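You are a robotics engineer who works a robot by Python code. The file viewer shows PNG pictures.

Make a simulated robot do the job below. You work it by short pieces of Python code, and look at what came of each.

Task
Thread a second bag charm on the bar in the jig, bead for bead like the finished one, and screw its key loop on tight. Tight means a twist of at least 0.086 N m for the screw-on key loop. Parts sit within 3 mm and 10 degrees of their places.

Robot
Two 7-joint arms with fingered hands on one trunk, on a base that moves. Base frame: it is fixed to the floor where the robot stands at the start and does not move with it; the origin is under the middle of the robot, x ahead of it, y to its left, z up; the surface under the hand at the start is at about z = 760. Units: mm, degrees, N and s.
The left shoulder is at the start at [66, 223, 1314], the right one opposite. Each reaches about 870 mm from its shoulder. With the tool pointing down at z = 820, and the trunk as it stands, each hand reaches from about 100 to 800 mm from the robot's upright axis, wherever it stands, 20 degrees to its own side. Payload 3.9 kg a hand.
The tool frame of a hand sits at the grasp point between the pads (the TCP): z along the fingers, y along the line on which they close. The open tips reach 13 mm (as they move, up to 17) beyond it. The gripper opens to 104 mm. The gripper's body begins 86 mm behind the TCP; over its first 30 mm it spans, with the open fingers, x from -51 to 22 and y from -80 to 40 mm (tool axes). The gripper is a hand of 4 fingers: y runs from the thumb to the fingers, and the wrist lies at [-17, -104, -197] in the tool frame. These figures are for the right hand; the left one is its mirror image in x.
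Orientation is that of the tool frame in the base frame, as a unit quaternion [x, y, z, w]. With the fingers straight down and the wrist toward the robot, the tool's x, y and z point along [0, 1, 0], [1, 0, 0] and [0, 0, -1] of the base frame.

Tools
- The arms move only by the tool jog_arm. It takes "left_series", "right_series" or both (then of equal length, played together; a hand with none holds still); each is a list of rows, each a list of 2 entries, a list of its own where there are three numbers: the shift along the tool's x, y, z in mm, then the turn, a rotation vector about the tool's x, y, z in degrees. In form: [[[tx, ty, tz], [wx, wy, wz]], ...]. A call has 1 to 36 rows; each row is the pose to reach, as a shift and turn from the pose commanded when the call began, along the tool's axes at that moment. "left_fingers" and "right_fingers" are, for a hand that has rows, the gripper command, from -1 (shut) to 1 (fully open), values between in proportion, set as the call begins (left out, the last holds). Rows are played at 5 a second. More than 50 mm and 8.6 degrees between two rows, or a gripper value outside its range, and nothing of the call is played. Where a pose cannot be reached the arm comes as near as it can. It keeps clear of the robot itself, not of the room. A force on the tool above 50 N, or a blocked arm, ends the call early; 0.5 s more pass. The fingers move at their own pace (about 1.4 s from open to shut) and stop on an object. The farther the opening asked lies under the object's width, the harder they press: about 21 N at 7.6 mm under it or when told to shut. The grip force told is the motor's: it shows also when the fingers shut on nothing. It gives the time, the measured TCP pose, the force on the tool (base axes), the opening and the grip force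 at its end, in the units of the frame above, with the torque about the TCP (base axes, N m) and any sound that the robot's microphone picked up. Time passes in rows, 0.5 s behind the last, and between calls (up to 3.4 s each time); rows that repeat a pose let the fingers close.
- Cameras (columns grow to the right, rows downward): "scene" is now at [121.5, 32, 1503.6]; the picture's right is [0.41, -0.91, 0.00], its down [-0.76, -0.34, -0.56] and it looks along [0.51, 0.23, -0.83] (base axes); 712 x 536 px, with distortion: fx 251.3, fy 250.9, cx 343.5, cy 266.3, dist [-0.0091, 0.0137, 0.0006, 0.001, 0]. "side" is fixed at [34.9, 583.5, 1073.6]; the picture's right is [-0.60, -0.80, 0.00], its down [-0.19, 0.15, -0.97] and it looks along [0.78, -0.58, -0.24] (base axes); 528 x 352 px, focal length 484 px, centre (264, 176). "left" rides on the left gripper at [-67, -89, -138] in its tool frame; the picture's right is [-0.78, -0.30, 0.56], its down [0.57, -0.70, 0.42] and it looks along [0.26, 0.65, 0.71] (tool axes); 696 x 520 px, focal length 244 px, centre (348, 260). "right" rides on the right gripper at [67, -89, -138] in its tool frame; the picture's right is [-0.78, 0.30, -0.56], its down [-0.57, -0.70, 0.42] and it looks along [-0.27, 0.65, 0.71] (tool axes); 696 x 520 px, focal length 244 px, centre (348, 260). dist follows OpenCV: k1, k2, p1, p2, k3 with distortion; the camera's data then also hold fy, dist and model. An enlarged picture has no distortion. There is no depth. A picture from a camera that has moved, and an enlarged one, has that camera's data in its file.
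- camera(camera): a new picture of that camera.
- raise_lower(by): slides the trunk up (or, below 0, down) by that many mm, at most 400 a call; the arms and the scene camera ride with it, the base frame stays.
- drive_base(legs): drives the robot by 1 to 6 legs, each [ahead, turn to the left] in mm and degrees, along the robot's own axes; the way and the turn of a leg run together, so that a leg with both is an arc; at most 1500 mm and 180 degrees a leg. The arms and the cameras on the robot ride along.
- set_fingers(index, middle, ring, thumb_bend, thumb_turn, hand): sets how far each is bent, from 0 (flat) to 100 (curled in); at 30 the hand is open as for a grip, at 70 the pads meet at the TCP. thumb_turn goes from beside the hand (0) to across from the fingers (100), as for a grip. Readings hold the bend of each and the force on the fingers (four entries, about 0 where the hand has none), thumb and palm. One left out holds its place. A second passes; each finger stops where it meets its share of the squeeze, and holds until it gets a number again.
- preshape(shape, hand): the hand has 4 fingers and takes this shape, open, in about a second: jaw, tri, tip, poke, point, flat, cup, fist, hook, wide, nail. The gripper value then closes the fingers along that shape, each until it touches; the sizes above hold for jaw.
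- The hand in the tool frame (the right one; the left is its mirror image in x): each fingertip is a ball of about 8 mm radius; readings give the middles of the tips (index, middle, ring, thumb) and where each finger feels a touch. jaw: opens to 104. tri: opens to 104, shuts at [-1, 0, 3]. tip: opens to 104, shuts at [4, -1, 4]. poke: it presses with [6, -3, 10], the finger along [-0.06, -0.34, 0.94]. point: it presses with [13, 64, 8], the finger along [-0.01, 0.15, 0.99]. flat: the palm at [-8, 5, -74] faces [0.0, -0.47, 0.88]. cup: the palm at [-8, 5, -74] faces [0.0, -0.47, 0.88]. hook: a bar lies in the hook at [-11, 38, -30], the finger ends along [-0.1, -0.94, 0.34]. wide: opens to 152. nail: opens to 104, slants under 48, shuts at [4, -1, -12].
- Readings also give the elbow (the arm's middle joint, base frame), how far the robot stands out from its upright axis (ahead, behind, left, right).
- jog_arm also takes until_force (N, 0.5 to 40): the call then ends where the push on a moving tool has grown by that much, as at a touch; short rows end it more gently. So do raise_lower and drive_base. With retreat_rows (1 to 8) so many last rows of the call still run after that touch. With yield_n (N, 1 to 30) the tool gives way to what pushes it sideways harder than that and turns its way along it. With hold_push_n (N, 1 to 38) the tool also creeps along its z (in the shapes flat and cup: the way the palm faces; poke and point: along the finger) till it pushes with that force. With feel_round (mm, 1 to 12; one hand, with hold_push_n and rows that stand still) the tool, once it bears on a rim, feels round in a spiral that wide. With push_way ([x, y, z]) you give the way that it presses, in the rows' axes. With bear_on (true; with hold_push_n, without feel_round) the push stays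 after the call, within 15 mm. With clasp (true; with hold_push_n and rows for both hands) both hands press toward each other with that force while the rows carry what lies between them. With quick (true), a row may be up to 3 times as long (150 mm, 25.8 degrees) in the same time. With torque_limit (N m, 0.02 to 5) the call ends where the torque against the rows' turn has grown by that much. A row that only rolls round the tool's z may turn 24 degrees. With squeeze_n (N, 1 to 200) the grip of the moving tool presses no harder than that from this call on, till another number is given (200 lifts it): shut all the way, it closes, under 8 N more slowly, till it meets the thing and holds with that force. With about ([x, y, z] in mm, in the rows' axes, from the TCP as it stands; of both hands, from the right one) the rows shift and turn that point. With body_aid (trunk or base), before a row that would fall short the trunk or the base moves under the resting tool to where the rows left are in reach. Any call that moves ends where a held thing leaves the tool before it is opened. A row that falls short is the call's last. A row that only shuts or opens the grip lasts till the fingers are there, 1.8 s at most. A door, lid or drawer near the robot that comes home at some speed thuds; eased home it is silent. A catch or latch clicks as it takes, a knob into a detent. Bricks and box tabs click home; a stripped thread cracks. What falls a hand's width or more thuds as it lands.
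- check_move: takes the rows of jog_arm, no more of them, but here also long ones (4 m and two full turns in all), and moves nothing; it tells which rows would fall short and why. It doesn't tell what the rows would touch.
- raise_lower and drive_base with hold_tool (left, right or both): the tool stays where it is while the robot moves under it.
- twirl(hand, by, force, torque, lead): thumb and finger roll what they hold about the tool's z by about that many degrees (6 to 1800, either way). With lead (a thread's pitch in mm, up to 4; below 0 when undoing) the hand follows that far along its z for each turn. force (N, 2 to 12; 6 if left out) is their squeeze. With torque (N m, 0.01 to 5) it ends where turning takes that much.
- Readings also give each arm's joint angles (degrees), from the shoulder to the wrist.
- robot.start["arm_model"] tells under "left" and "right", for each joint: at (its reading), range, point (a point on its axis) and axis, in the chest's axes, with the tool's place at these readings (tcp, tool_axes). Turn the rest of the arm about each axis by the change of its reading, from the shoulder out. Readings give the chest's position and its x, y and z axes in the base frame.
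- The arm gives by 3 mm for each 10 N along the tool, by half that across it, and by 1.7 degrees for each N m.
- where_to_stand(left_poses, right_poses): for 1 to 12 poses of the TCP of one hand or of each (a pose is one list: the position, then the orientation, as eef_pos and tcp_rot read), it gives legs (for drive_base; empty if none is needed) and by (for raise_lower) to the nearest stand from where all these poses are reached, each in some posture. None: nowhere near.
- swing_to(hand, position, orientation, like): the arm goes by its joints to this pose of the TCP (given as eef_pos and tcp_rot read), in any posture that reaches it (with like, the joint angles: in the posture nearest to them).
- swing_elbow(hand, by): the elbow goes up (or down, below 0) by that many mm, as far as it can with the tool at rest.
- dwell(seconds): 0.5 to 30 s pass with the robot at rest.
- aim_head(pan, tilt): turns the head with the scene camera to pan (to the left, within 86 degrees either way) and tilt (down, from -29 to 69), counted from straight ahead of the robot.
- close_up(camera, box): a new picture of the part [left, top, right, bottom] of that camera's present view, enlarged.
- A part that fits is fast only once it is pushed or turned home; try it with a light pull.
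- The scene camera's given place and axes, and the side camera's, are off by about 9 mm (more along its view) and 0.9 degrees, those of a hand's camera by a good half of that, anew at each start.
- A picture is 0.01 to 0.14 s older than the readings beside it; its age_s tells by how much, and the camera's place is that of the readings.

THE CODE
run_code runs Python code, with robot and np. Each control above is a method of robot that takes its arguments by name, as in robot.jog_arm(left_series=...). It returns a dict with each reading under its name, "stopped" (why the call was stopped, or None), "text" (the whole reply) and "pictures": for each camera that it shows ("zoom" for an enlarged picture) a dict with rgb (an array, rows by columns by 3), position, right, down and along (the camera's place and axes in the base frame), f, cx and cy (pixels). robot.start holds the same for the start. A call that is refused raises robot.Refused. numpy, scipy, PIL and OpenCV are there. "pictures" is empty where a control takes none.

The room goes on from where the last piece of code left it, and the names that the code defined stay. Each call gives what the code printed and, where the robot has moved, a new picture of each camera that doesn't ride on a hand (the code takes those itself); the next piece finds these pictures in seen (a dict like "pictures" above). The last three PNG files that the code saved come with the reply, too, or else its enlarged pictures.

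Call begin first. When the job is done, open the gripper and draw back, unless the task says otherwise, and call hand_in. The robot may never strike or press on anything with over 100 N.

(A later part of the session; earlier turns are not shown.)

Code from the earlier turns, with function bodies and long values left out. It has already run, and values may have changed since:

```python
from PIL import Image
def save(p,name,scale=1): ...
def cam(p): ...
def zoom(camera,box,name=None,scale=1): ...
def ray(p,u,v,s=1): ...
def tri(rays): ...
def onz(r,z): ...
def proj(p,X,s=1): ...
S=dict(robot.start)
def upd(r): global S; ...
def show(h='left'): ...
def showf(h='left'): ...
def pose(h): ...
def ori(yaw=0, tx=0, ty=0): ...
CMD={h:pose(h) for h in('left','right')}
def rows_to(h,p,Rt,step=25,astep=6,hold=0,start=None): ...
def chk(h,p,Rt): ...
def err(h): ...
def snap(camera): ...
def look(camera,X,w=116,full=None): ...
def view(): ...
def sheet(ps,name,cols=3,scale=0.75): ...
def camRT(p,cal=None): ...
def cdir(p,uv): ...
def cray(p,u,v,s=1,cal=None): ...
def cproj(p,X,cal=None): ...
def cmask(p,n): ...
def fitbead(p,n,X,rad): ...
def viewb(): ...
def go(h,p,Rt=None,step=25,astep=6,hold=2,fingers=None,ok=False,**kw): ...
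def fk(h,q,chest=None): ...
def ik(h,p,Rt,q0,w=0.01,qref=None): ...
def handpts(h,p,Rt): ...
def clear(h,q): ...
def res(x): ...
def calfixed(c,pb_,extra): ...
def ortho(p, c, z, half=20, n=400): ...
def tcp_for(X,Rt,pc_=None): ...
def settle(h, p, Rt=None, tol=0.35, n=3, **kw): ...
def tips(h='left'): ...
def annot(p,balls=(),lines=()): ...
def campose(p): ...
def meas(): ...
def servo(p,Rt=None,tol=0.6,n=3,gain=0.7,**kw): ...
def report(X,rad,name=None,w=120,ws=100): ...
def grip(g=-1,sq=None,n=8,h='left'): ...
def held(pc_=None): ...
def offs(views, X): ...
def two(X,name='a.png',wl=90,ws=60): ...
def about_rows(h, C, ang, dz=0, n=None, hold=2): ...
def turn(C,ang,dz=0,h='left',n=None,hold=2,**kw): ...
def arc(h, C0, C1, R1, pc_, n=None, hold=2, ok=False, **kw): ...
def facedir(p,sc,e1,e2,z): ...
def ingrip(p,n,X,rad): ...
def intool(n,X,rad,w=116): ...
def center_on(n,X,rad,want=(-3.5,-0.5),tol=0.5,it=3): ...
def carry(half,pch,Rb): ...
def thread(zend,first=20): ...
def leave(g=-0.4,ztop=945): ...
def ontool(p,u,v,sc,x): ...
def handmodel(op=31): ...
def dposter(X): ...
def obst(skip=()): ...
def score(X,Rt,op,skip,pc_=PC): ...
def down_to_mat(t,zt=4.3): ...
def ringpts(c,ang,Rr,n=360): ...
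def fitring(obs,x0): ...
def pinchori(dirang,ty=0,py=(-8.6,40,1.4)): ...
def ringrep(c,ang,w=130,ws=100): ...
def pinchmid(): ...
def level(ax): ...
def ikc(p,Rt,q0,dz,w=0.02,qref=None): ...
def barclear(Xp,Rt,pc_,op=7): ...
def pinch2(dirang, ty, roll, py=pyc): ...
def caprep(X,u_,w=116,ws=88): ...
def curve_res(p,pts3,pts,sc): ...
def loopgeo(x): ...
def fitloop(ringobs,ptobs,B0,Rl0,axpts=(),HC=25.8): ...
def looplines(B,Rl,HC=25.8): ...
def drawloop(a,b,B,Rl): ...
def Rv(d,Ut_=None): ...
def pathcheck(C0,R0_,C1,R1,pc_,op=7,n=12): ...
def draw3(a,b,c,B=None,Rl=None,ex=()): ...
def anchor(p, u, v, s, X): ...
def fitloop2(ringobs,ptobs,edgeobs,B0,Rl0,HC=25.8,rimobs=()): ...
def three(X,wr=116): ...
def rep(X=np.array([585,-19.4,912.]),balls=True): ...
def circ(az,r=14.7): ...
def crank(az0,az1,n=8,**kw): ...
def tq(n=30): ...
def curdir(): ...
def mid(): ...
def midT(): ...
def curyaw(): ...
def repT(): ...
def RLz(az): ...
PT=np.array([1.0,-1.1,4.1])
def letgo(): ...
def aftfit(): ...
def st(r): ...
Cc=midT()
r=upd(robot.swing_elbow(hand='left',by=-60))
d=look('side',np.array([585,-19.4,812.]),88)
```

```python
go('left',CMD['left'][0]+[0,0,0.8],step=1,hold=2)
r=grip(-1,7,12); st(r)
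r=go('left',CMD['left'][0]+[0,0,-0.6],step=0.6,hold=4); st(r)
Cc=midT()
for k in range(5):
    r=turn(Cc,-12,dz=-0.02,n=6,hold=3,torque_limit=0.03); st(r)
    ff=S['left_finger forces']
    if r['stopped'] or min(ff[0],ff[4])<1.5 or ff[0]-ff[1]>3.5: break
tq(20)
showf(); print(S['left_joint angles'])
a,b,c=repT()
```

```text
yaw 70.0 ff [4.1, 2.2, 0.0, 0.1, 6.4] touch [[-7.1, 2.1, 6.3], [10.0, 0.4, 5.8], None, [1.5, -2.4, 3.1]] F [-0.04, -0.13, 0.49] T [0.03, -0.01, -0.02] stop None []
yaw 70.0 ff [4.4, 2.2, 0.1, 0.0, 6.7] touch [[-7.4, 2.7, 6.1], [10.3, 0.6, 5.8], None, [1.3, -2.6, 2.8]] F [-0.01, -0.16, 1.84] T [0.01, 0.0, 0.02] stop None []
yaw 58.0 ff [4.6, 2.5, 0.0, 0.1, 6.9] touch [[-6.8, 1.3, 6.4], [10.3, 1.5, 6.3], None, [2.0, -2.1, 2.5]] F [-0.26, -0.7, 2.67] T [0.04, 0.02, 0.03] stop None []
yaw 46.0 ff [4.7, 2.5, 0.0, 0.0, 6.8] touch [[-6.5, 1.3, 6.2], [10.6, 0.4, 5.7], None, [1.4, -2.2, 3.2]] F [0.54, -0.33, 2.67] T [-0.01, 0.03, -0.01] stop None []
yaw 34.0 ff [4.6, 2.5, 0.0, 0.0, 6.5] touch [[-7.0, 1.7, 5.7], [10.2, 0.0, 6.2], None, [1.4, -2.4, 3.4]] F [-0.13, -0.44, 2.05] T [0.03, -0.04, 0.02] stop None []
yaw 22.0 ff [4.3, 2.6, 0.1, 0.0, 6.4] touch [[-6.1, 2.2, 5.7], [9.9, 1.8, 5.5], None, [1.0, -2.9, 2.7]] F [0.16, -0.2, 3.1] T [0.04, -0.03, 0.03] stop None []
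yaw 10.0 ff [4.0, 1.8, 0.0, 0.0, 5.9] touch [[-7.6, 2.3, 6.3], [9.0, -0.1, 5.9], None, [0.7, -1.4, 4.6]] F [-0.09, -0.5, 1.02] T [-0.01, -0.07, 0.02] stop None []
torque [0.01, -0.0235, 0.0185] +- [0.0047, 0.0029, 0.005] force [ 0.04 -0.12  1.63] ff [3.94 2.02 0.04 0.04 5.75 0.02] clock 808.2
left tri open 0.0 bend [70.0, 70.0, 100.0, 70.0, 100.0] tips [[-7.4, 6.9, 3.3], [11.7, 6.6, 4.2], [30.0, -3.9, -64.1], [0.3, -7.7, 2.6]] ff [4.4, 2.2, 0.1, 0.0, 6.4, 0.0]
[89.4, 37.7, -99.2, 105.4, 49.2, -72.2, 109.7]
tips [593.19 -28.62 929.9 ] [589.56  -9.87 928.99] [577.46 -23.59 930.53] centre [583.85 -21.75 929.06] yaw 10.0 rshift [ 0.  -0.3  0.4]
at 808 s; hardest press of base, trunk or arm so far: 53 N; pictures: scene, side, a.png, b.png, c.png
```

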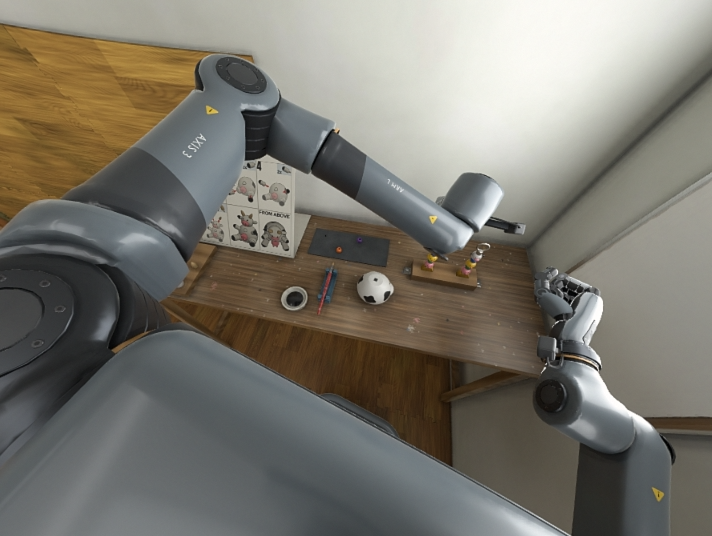

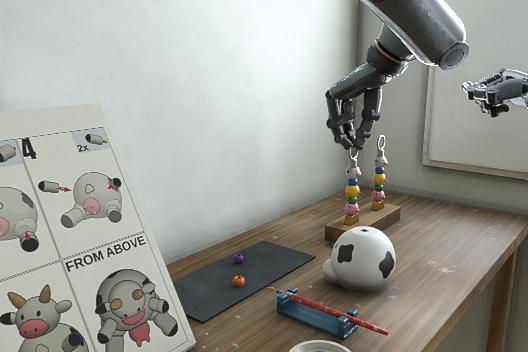

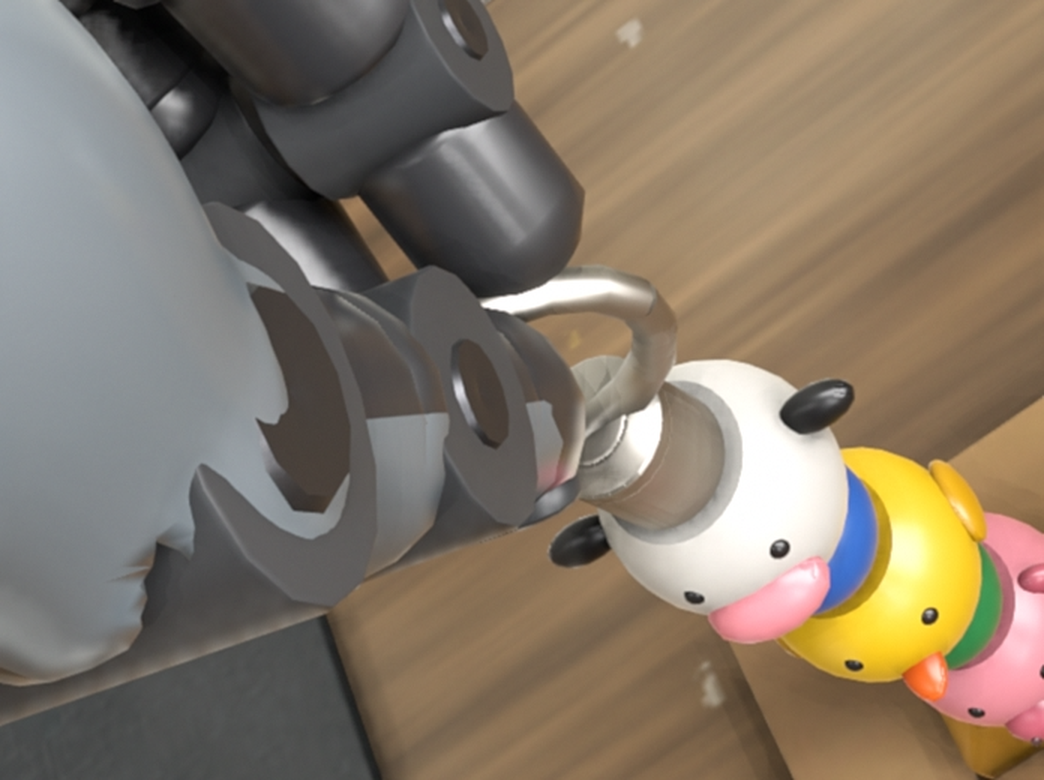

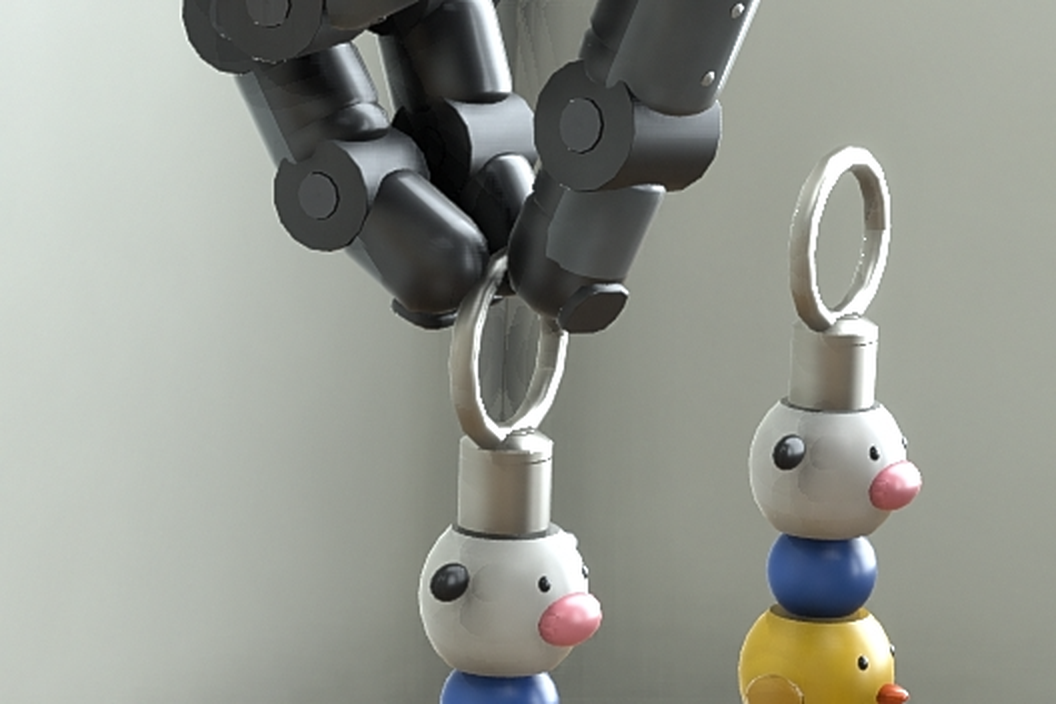

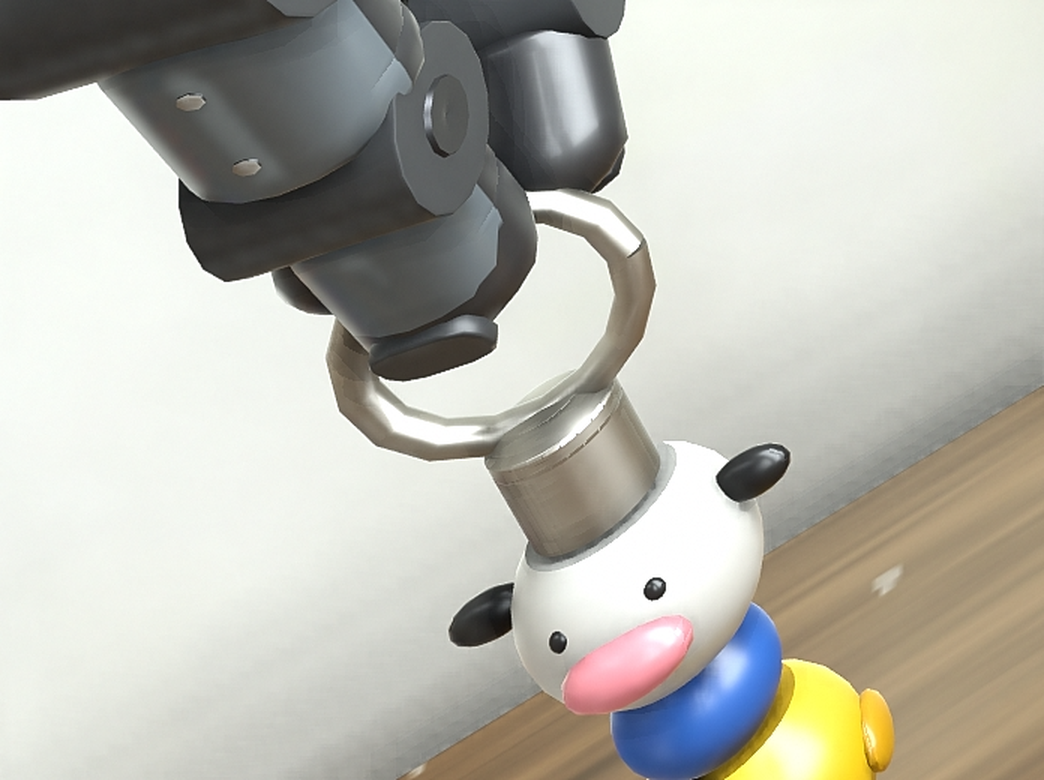

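```python
for k in range(5):
    r=turn(Cc,-10,dz=-0.1,n=5,hold=3,torque_limit=0.03); st(r)
    ff=S['left_finger forces']
    if r['stopped'] or min(ff[0],ff[4])<1.5 or ff[0]-ff[1]>3.2: break
tq(20)
showf(); print(S['left_joint angles'])
a,b,c=repT()
```

```text
yaw 0.0 ff [4.7, 2.3, 0.0, 0.1, 6.4] touch [[-7.1, 1.7, 5.7], [9.9, 1.7, 5.9], None, [1.4, -2.0, 3.5]] F [-0.09, -0.53, 2.95] T [0.0, -0.05, 0.04] stop None []
yaw -10.0 ff [4.6, 2.4, 0.0, 0.1, 6.5] touch [[-6.7, 2.1, 6.3], [10.5, 0.2, 6.1], None, [0.1, -2.3, 4.1]] F [-0.15, -0.57, 2.63] T [0.01, 0.0, 0.0] stop None []
yaw -20.0 ff [5.1, 2.7, 0.0, 0.1, 6.8] touch [[-6.2, 2.1, 5.3], [9.9, 1.4, 6.3], None, [0.4, -2.1, 2.5]] F [0.44, -0.24, 4.26] T [0.01, 0.02, 0.0] stop None []
yaw -30.0 ff [4.7, 2.3, 0.1, 0.1, 6.5] touch [[-7.0, 1.5, 6.1], [10.0, 0.7, 6.3], None, [0.8, -2.1, 4.0]] F [0.23, -0.31, 2.94] T [0.01, -0.02, 0.0] stop None []
yaw -40.0 ff [4.5, 2.4, 0.0, 0.0, 6.4] touch [[-7.2, 1.8, 5.6], [9.9, 0.7, 5.6], None, [1.6, -1.5, 3.3]] F [-0.36, 0.16, 3.43] T [0.01, 0.02, -0.01] stop None []
torque [-0.011, -0.0095, -0.003] +- [0.0059, 0.0049, 0.0044] force [-0.02 -0.29  2.52] ff [4.16 2.48 0.05 0.04 6.06 0.04] clock 827.1
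left tri open 0.0 bend [70.0, 71.0, 100.0, 70.0, 100.0] tips [[-7.4, 6.9, 3.3], [11.5, 5.6, 2.9], [30.0, -3.9, -64.1], [0.9, -9.1, 3.2]] ff [4.3, 2.4, 0.0, 0.1, 6.2, 0.1]
[92.0, 48.5, -105.4, 107.1, 53.5, -33.2, 62.3]
tips [583.2  -31.25 929.4 ] [594.23 -15.85 929.84] [576.15 -14.66 929.41] centre [582.39 -19.68 928.56] yaw -40.0 rshift [-0.1 -0.2  0.4]
at 827 s; hardest press of base, trunk or arm so far: 53 N; pictures: scene, side, a.png, b.png, c.png
```

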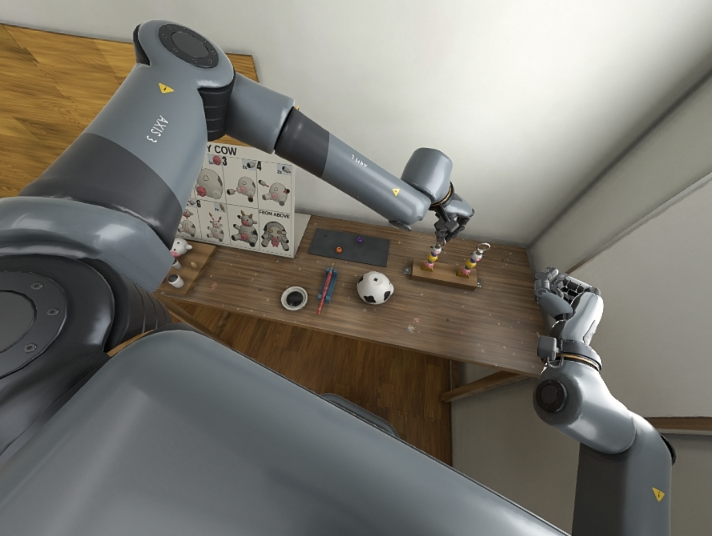

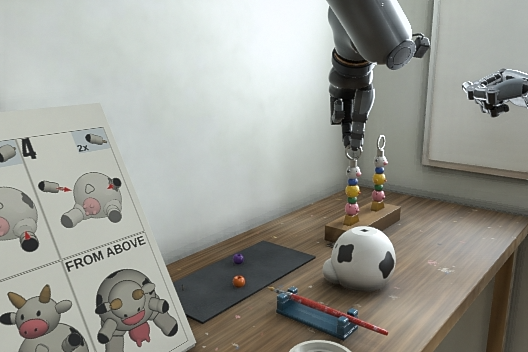

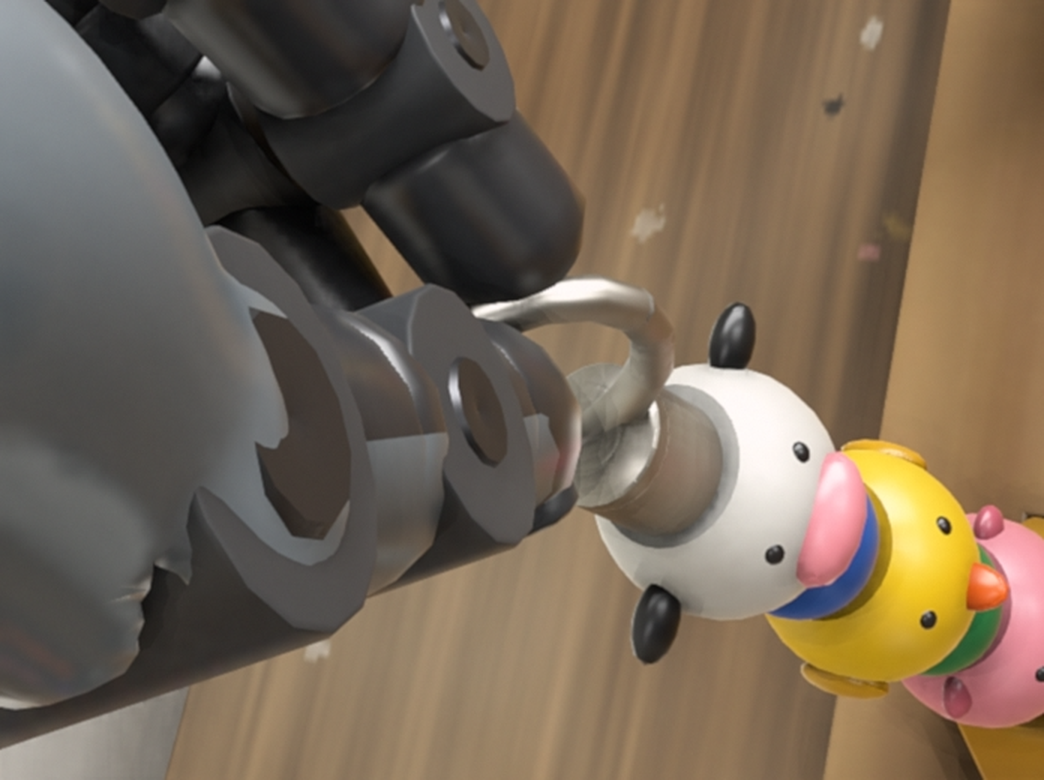

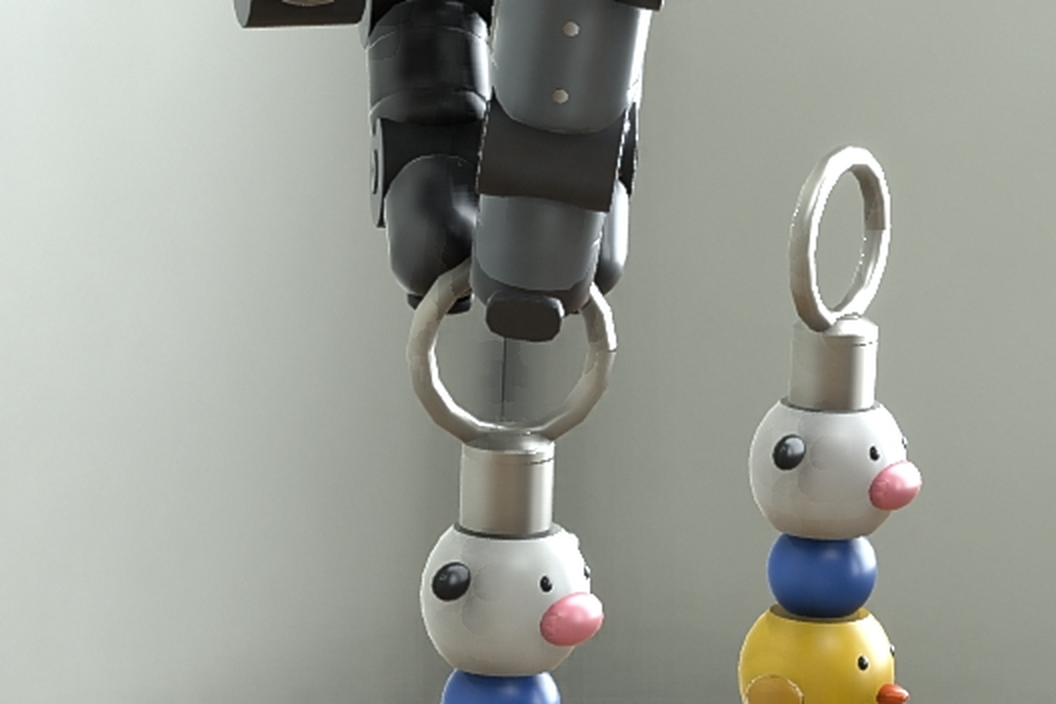

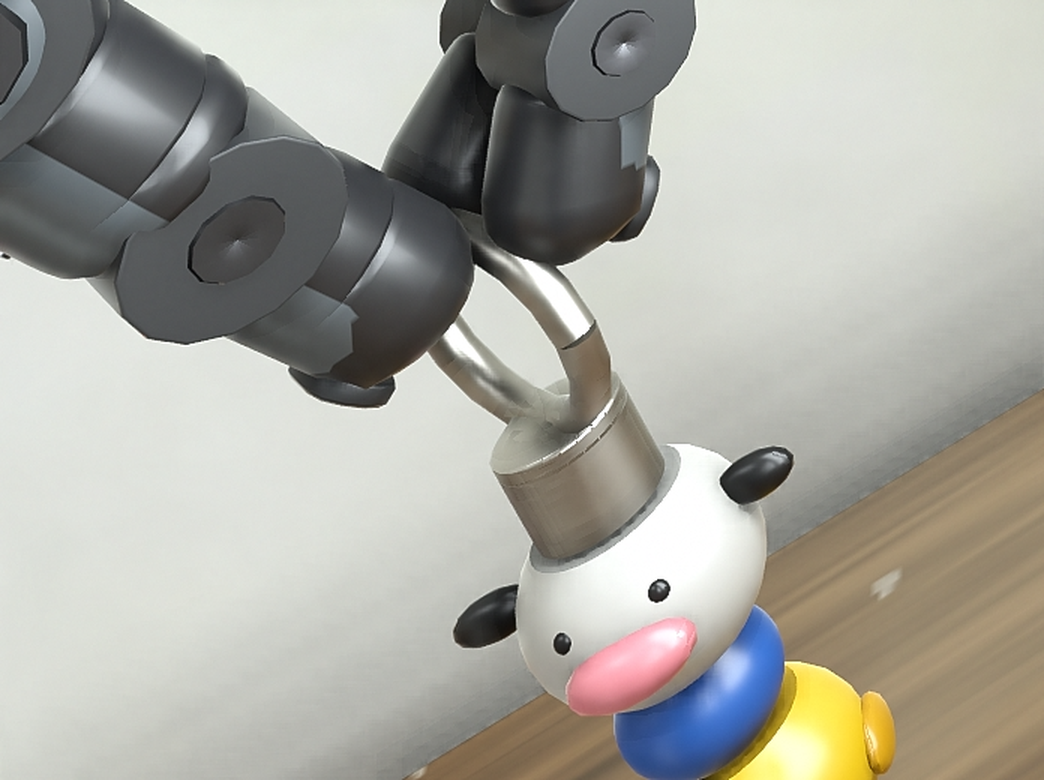

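```python
for k in range(5):
    r=turn(Cc,-8,dz=0,n=4,hold=3,torque_limit=0.03); st(r)
    ff=S['left_finger forces']
    if r['stopped'] or min(ff[0],ff[4])<1.5 or ff[0]-ff[1]>3.2: break
tq(20)
showf(); print(S['left_joint angles'])
a,b,c=repT()
```

```text
yaw -48.0 ff [4.6, 1.8, 0.0, 0.0, 6.1] touch [[-7.3, 1.6, 6.4], [9.9, 1.0, 5.9], None, [0.7, -1.2, 4.4]] F [-0.35, 0.01, 3.19] T [0.0, -0.03, -0.01] stop None []
yaw -56.0 ff [4.5, 2.3, 0.0, 0.1, 5.8] touch [[-7.3, 1.6, 6.0], [9.8, 1.7, 6.0], None, [0.8, -1.7, 2.5]] F [-0.01, -0.48, 3.1] T [-0.02, -0.02, 0.01] stop None []
yaw -64.0 ff [4.2, 2.3, 0.0, 0.1, 5.9] touch [[-7.0, 1.3, 6.3], [10.0, 1.4, 5.8], None, [0.7, -2.3, 2.8]] F [-0.48, 0.11, 3.23] T [0.0, -0.05, 0.01] stop None []
yaw -72.0 ff [4.4, 2.1, 0.1, 0.0, 6.0] touch [[-6.8, 1.6, 5.8], [10.3, -0.8, 5.6], None, [1.3, -3.0, 4.4]] F [-0.39, -0.41, 2.66] T [-0.03, 0.01, 0.02] stop None []
yaw -80.0 ff [4.9, 2.4, 0.0, 0.0, 7.0] touch [[-6.7, 1.6, 6.4], [9.6, 1.0, 6.0], None, [0.5, -2.5, 3.3]] F [-0.37, 0.43, 4.13] T [-0.01, 0.01, 0.0] stop None []
torque [-0.019, 0.0015, 0.013] +- [0.0053, 0.0052, 0.006] force [-0.19  0.31  4.01] ff [4.61 2.29 0.04 0.02 6.41 0.02] clock 844.8
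left tri open 0.0 bend [70.0, 70.0, 100.0, 70.0, 100.0] tips [[-7.4, 6.9, 3.3], [10.7, 6.8, 3.8], [30.0, -3.9, -64.1], [1.3, -9.4, 3.2]] ff [4.2, 2.6, 0.0, 0.0, 6.0, 0.1]
[88.0, 45.6, -92.5, 92.9, 112.9, -36.4, -27.5]
tips [575.48 -29.12 928.04] [593.28 -25.84 927.55] [581.18 -11.54 928.09] centre [582.34 -19.77 927.22] yaw -80.0 rshift [ 0.  -0.5  0.1]
at 845 s; hardest press of base, trunk or arm so far: 53 N; pictures: scene, side, a.png, b.png, c.png
```

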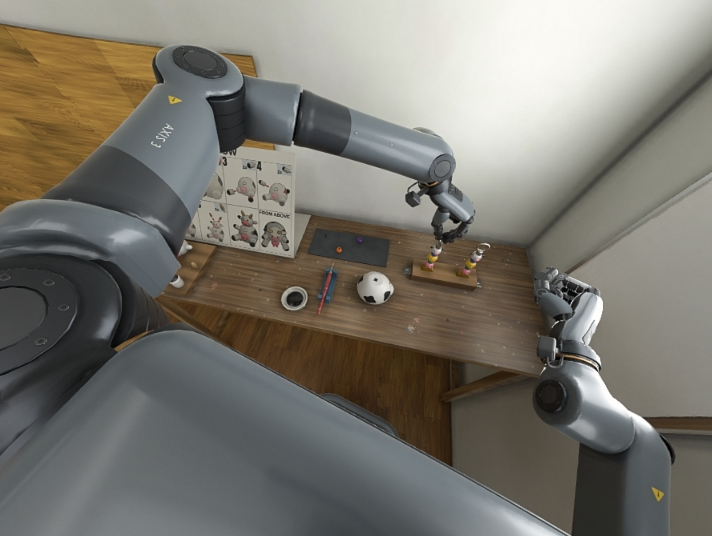

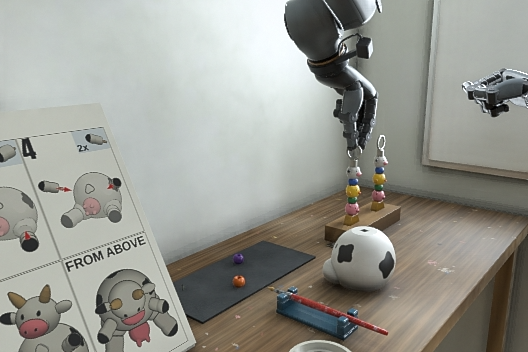

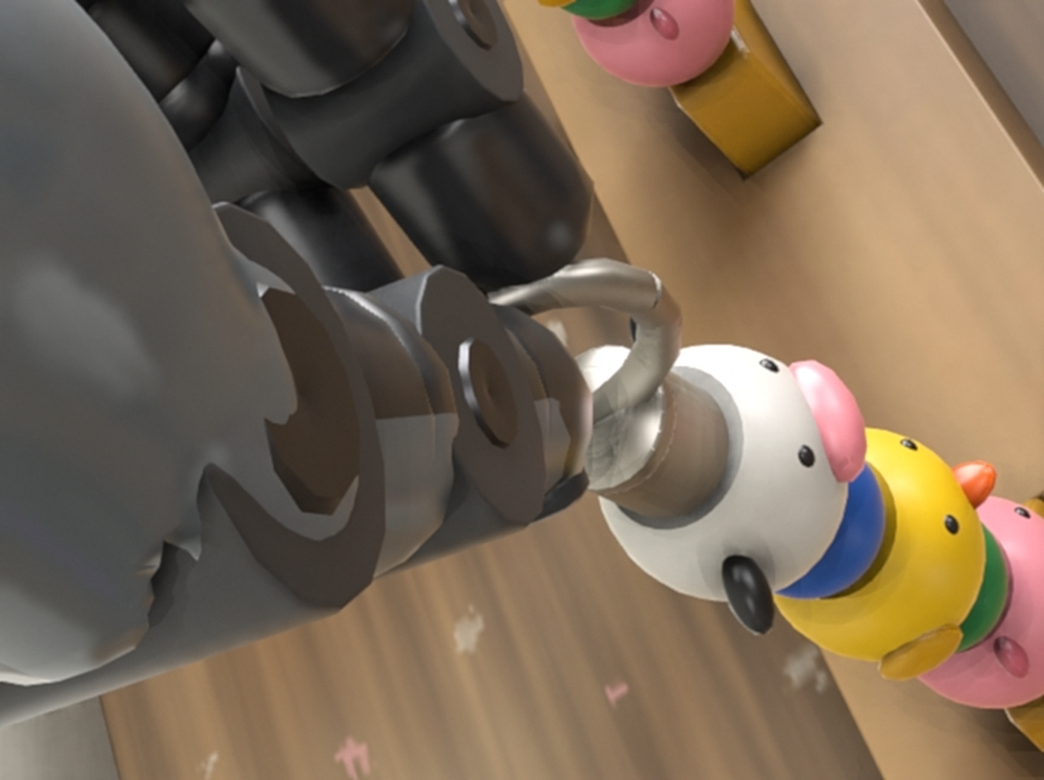

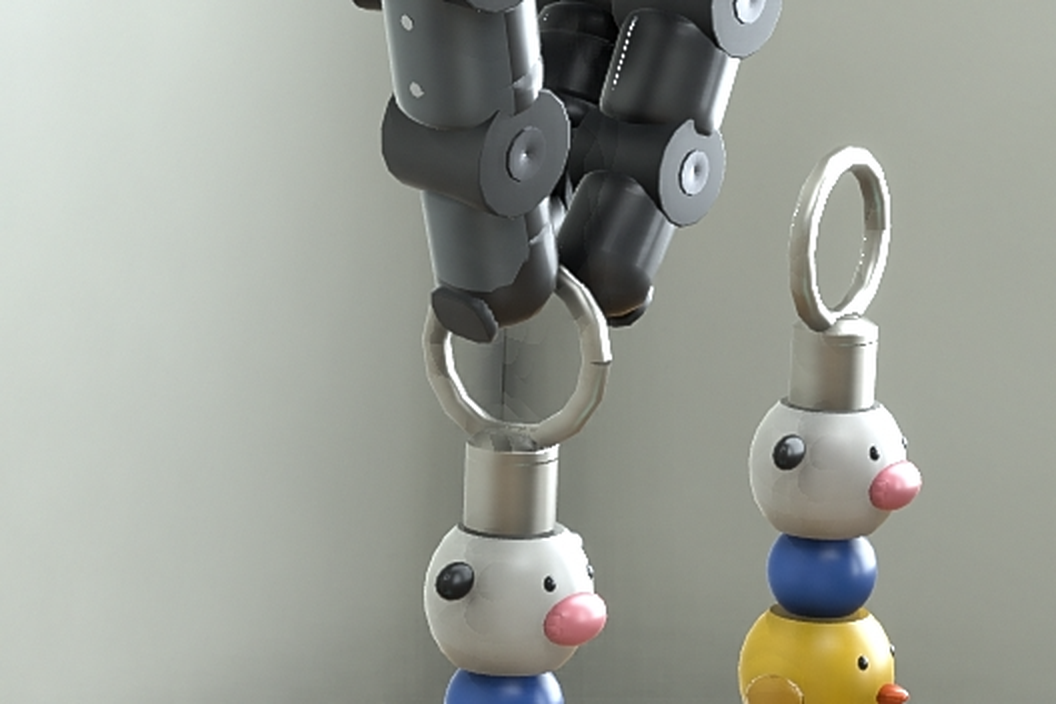

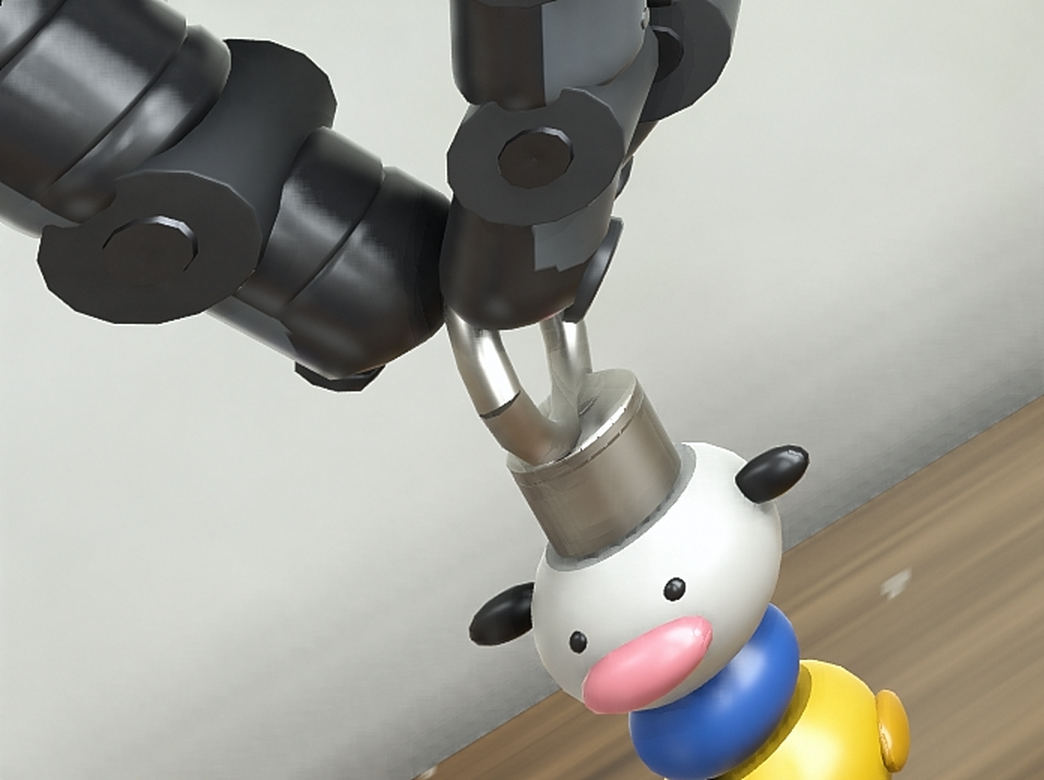

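```python
for k in range(4):
    r=turn(Cc,-7.5,dz=0,n=4,hold=3,torque_limit=0.03); st(r)
    ff=S['left_finger forces']
    if r['stopped'] or min(ff[0],ff[4])<1.5 or ff[0]-ff[1]>3.2: break
tq(20)
showf(); print(S['left_joint angles'],S['stands out'])
a,b,c=repT()
```

```text
yaw -87.5 ff [4.5, 2.2, 0.1, 0.1, 6.4] touch [[-7.4, 2.6, 6.1], [10.6, 1.2, 6.1], None, [0.4, -2.4, 3.7]] F [-0.24, 0.03, 3.24] T [-0.05, -0.03, 0.0] stop None []
yaw -95.0 ff [4.5, 2.7, 0.0, 0.0, 6.4] touch [[-7.5, 2.1, 6.7], [9.3, 1.0, 5.1], None, [1.2, -2.6, 3.3]] F [-0.13, 0.17, 2.65] T [-0.03, 0.0, 0.02] stop None []
yaw -102.5 ff [4.2, 2.2, 0.0, 0.0, 6.1] touch [[-7.0, 2.1, 6.0], [10.6, 1.4, 6.1], None, [0.9, -3.2, 4.0]] F [-0.21, 0.2, 2.94] T [-0.04, 0.03, 0.0] stop None []
yaw -110.0 ff [4.5, 2.3, 0.0, 0.0, 6.3] touch [[-7.0, 2.0, 5.9], [10.0, -0.1, 5.6], None, [0.7, -2.8, 4.3]] F [-0.17, 0.49, 3.39] T [-0.02, -0.01, -0.01] stop None []
torque [-0.016, -0.003, 0.0105] +- [0.0047, 0.0055, 0.0033] force [-0.05  0.43  2.87] ff [3.95 2.96 0.03 0.02 6.77 0.03] clock 861.3
left tri open 0.3 bend [70.0, 71.0, 100.0, 70.0, 100.0] tips [[-6.6, 7.3, 3.2], [11.0, 6.7, 2.9], [30.0, -3.9, -64.1], [0.4, -8.9, 3.0]] ff [3.7, 3.1, 0.0, 0.0, 6.8, 0.0]
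[80.9, 35.2, -78.2, 72.9, 123.7, -64.1, -67.3] [689.0, 235.0, 360.0, 346.0]
tips [573.9  -24.95 928.9 ] [590.66 -30.37 929.17] [586.   -12.1  929.02] centre [583.9  -19.64 927.95] yaw -110.0 rshift [ 0.2 -0.5  0. ]
at 861 s; hardest press of base, trunk or arm so far: 53 N; pictures: scene, side, a.png, b.png, c.png
```

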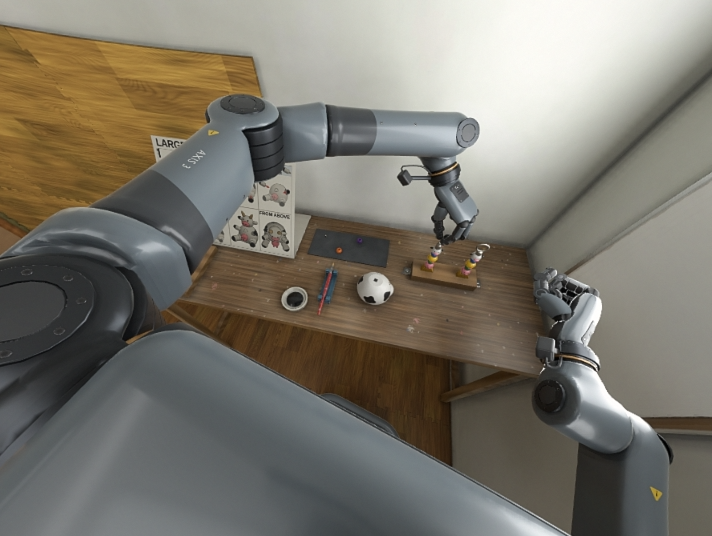

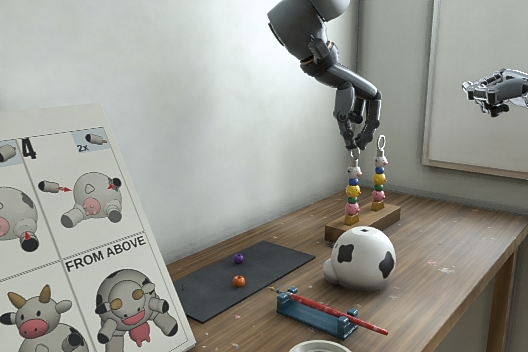

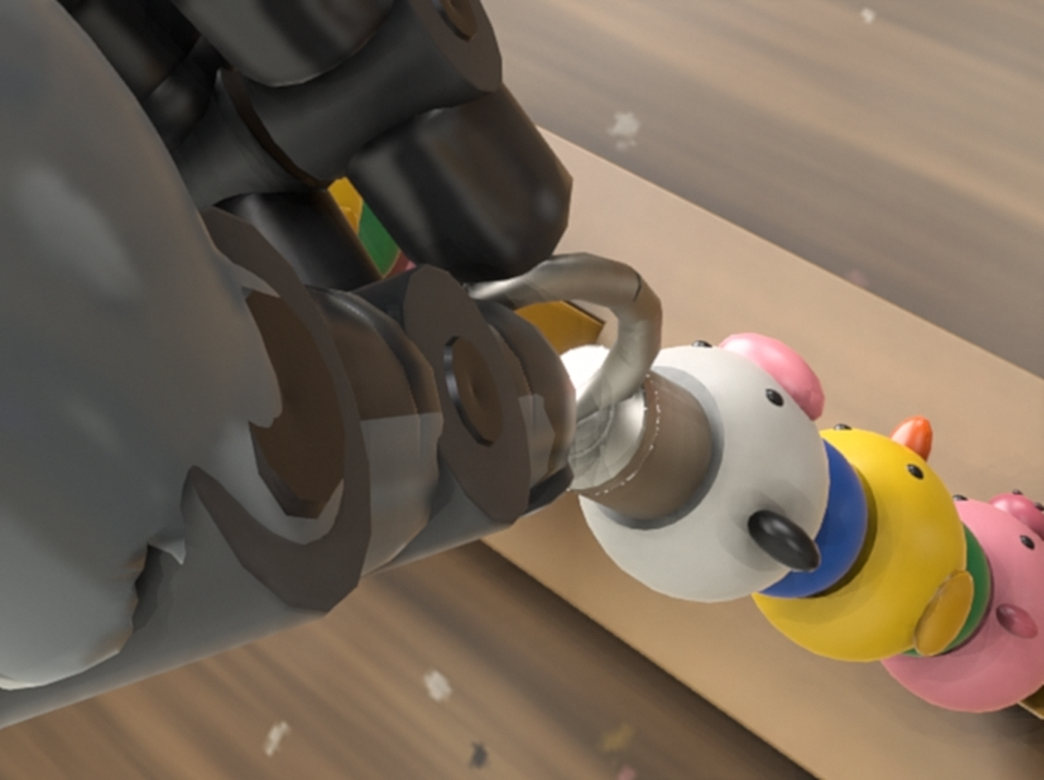

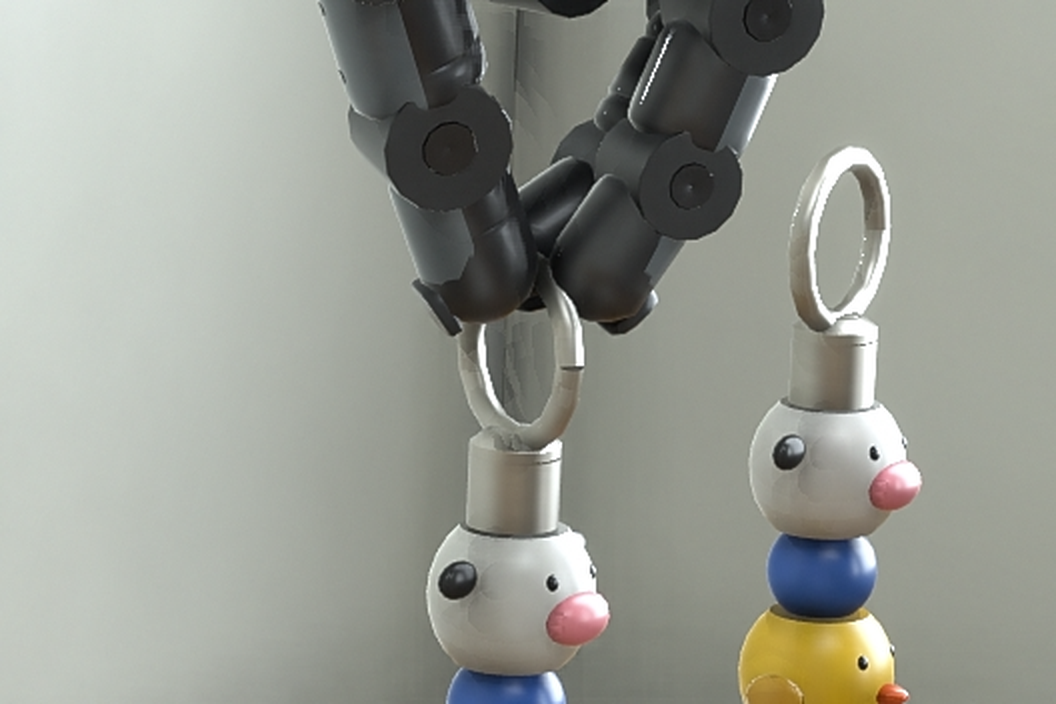

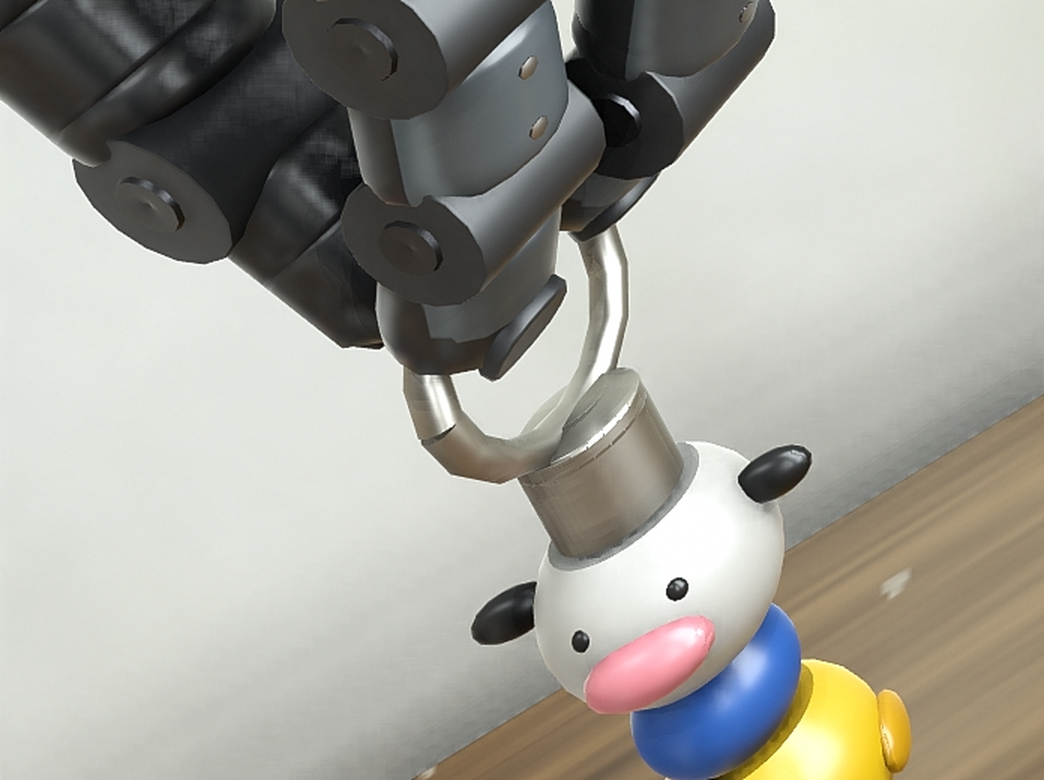

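```python
letgo()
arc('left',None,np.array([584.5,-20.0,950]),ori(-20),PT,n=14,hold=0)
r=upd(robot.swing_elbow(hand='left',by=-60))
def gapview():
    ims=[]
    for X in([585,-19.4,891],[608,-117,886]):
        pass
    d=look('side',np.array([592,-60,888.]),88); im=Image.fromarray(np.asarray(d['rgb']).astype(np.uint8)); out=Image.new('RGB',(1200,600))
    for k,X in enumerate(([585,-19.4,889],[608,-117,889])):
        u,v=cproj(d,np.array(X,float)); w=60/(1.09 if k else 1)
        out.paste(im.transform((600,600),Image.EXTENT,(u-w,v-w,u+w,v+w),Image.BICUBIC),(600*k,0))
    out.save('a.png')
    e=look('right',np.array([585,-19.4,891.]),116); e2=look('right',np.array([608,-117,891.]),116); sheet([e,e2],'b.png',2,1.0)
gapview()
```

```text
left tri open 17.6 bend [63.0, 64.0, 95.0, 64.0, 100.0] tips [[-7.9, 17.2, 3.9], [10.7, 16.2, 3.4], [30.1, -7.3, -54.0], [0.1, -18.0, 3.6]] ff [0.0, 0.1, 0.1, 0.1, 0.0, 0.0]
at 870 s; hardest press of base, trunk or arm so far: 53 N; pictures: scene, side, a.png, b.png
```

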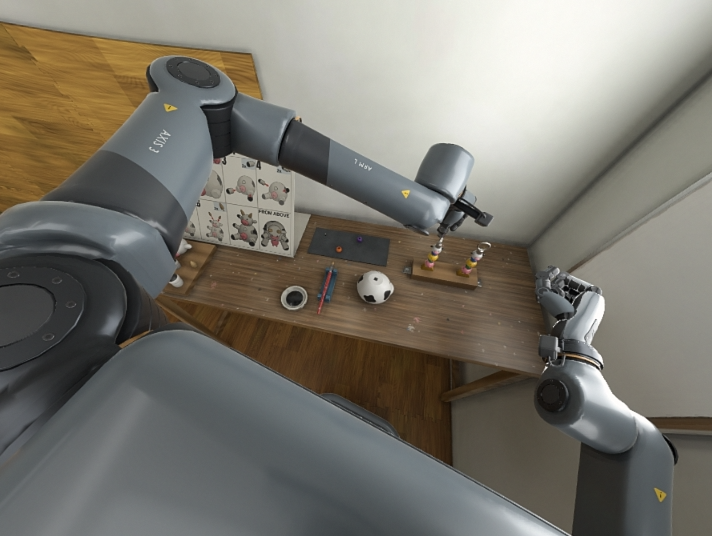

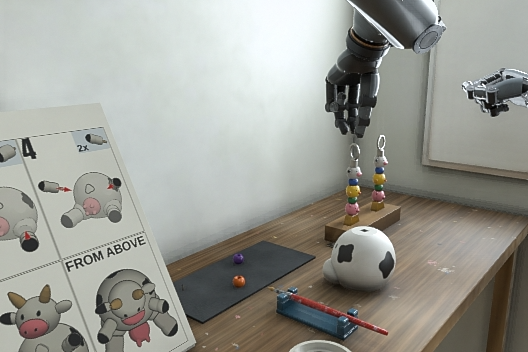

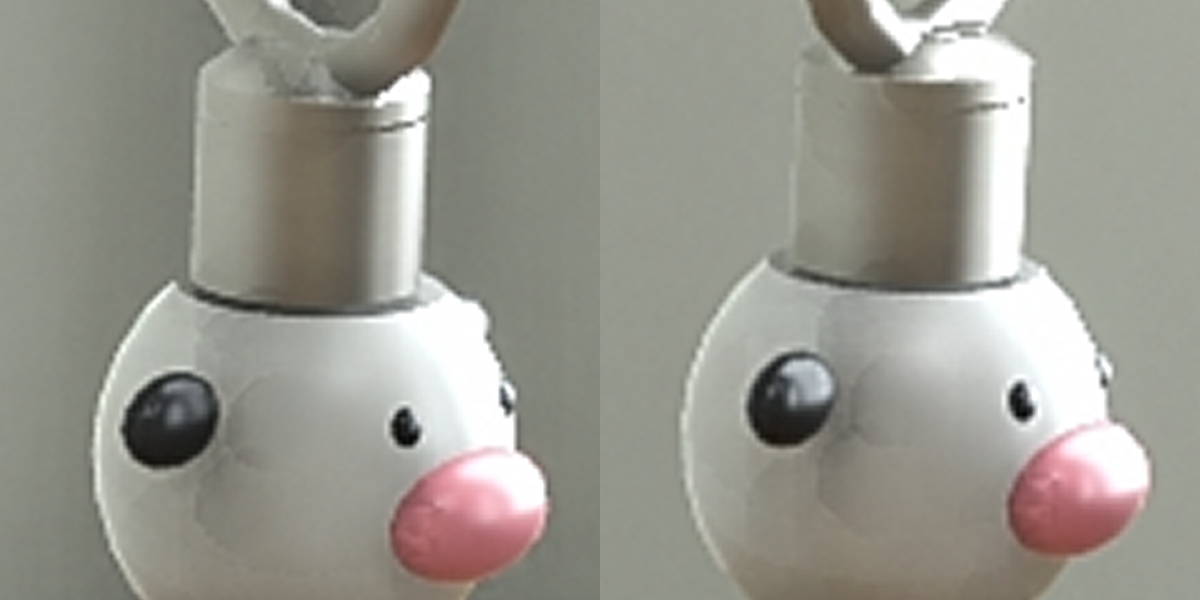

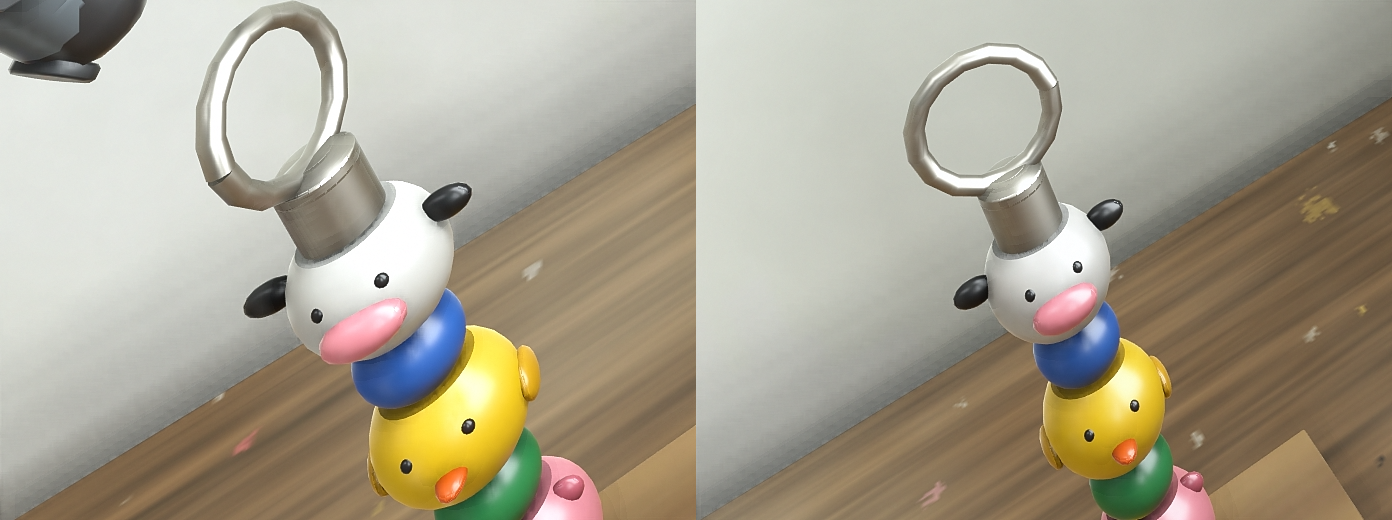

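```python
arc('left',None,np.array([585.0,-21.1,950]),ori(70),PT,n=14,hold=1); print(S['left_joint angles'],S['left_elbow'])
arc('left',None,np.array([585.0,-21.1,925.8]),ori(70),PT,n=8,hold=3,until_force=1.5); show(); showf()
r=grip(-1,7,12); st(r)
r=go('left',CMD['left'][0]+[0,0,-0.5],step=0.6,hold=4); st(r)
a,b,c=repT()
```

```text
[89.8, 18.7, -88.6, 80.3, 73.6, -106.3, 148.3] [383.0, 194.1, 1223.7]
left pos [586.6, -20.3, 930.7] q [0.173, 0.985, 0.001, 0.0] F [0.2, 0.9, 0.2] T [0.02, -0.02, 0.02] open 17.6 gf 0.0 stopped None
left tri open 17.6 bend [63.0, 64.0, 95.0, 64.0, 100.0] tips [[-7.9, 17.2, 3.9], [10.7, 16.2, 3.4], [30.1, -7.3, -54.0], [0.1, -18.0, 3.6]] ff [0.1, 0.1, 0.1, 0.0, 0.0, 0.0]
yaw 70.0 ff [3.2, 3.7, 0.0, 0.0, 6.8] touch [[-8.2, 2.6, 5.1], [9.5, 0.7, 4.8], None, [0.3, -2.5, 2.2]] F [0.04, 0.13, 0.11] T [0.08, 0.02, 0.03] stop None []
yaw 70.0 ff [3.2, 3.6, 0.0, 0.0, 6.9] touch [[-7.3, 2.8, 4.8], [9.3, 1.2, 5.0], None, [0.9, -2.1, 1.5]] F [0.03, 0.04, 0.06] T [0.03, -0.02, -0.01] stop None []
tips [595.12 -12.74 927.13] [578.08  -8.67 927.22] [582.73 -26.01 927.88] centre [584.45 -19.82 926.7 ] yaw 70.0 rshift [ 1.1 -1.3  1.2]
at 880 s; hardest press of base, trunk or arm so far: 53 N; pictures: scene, side, a.png, b.png, c.png
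```

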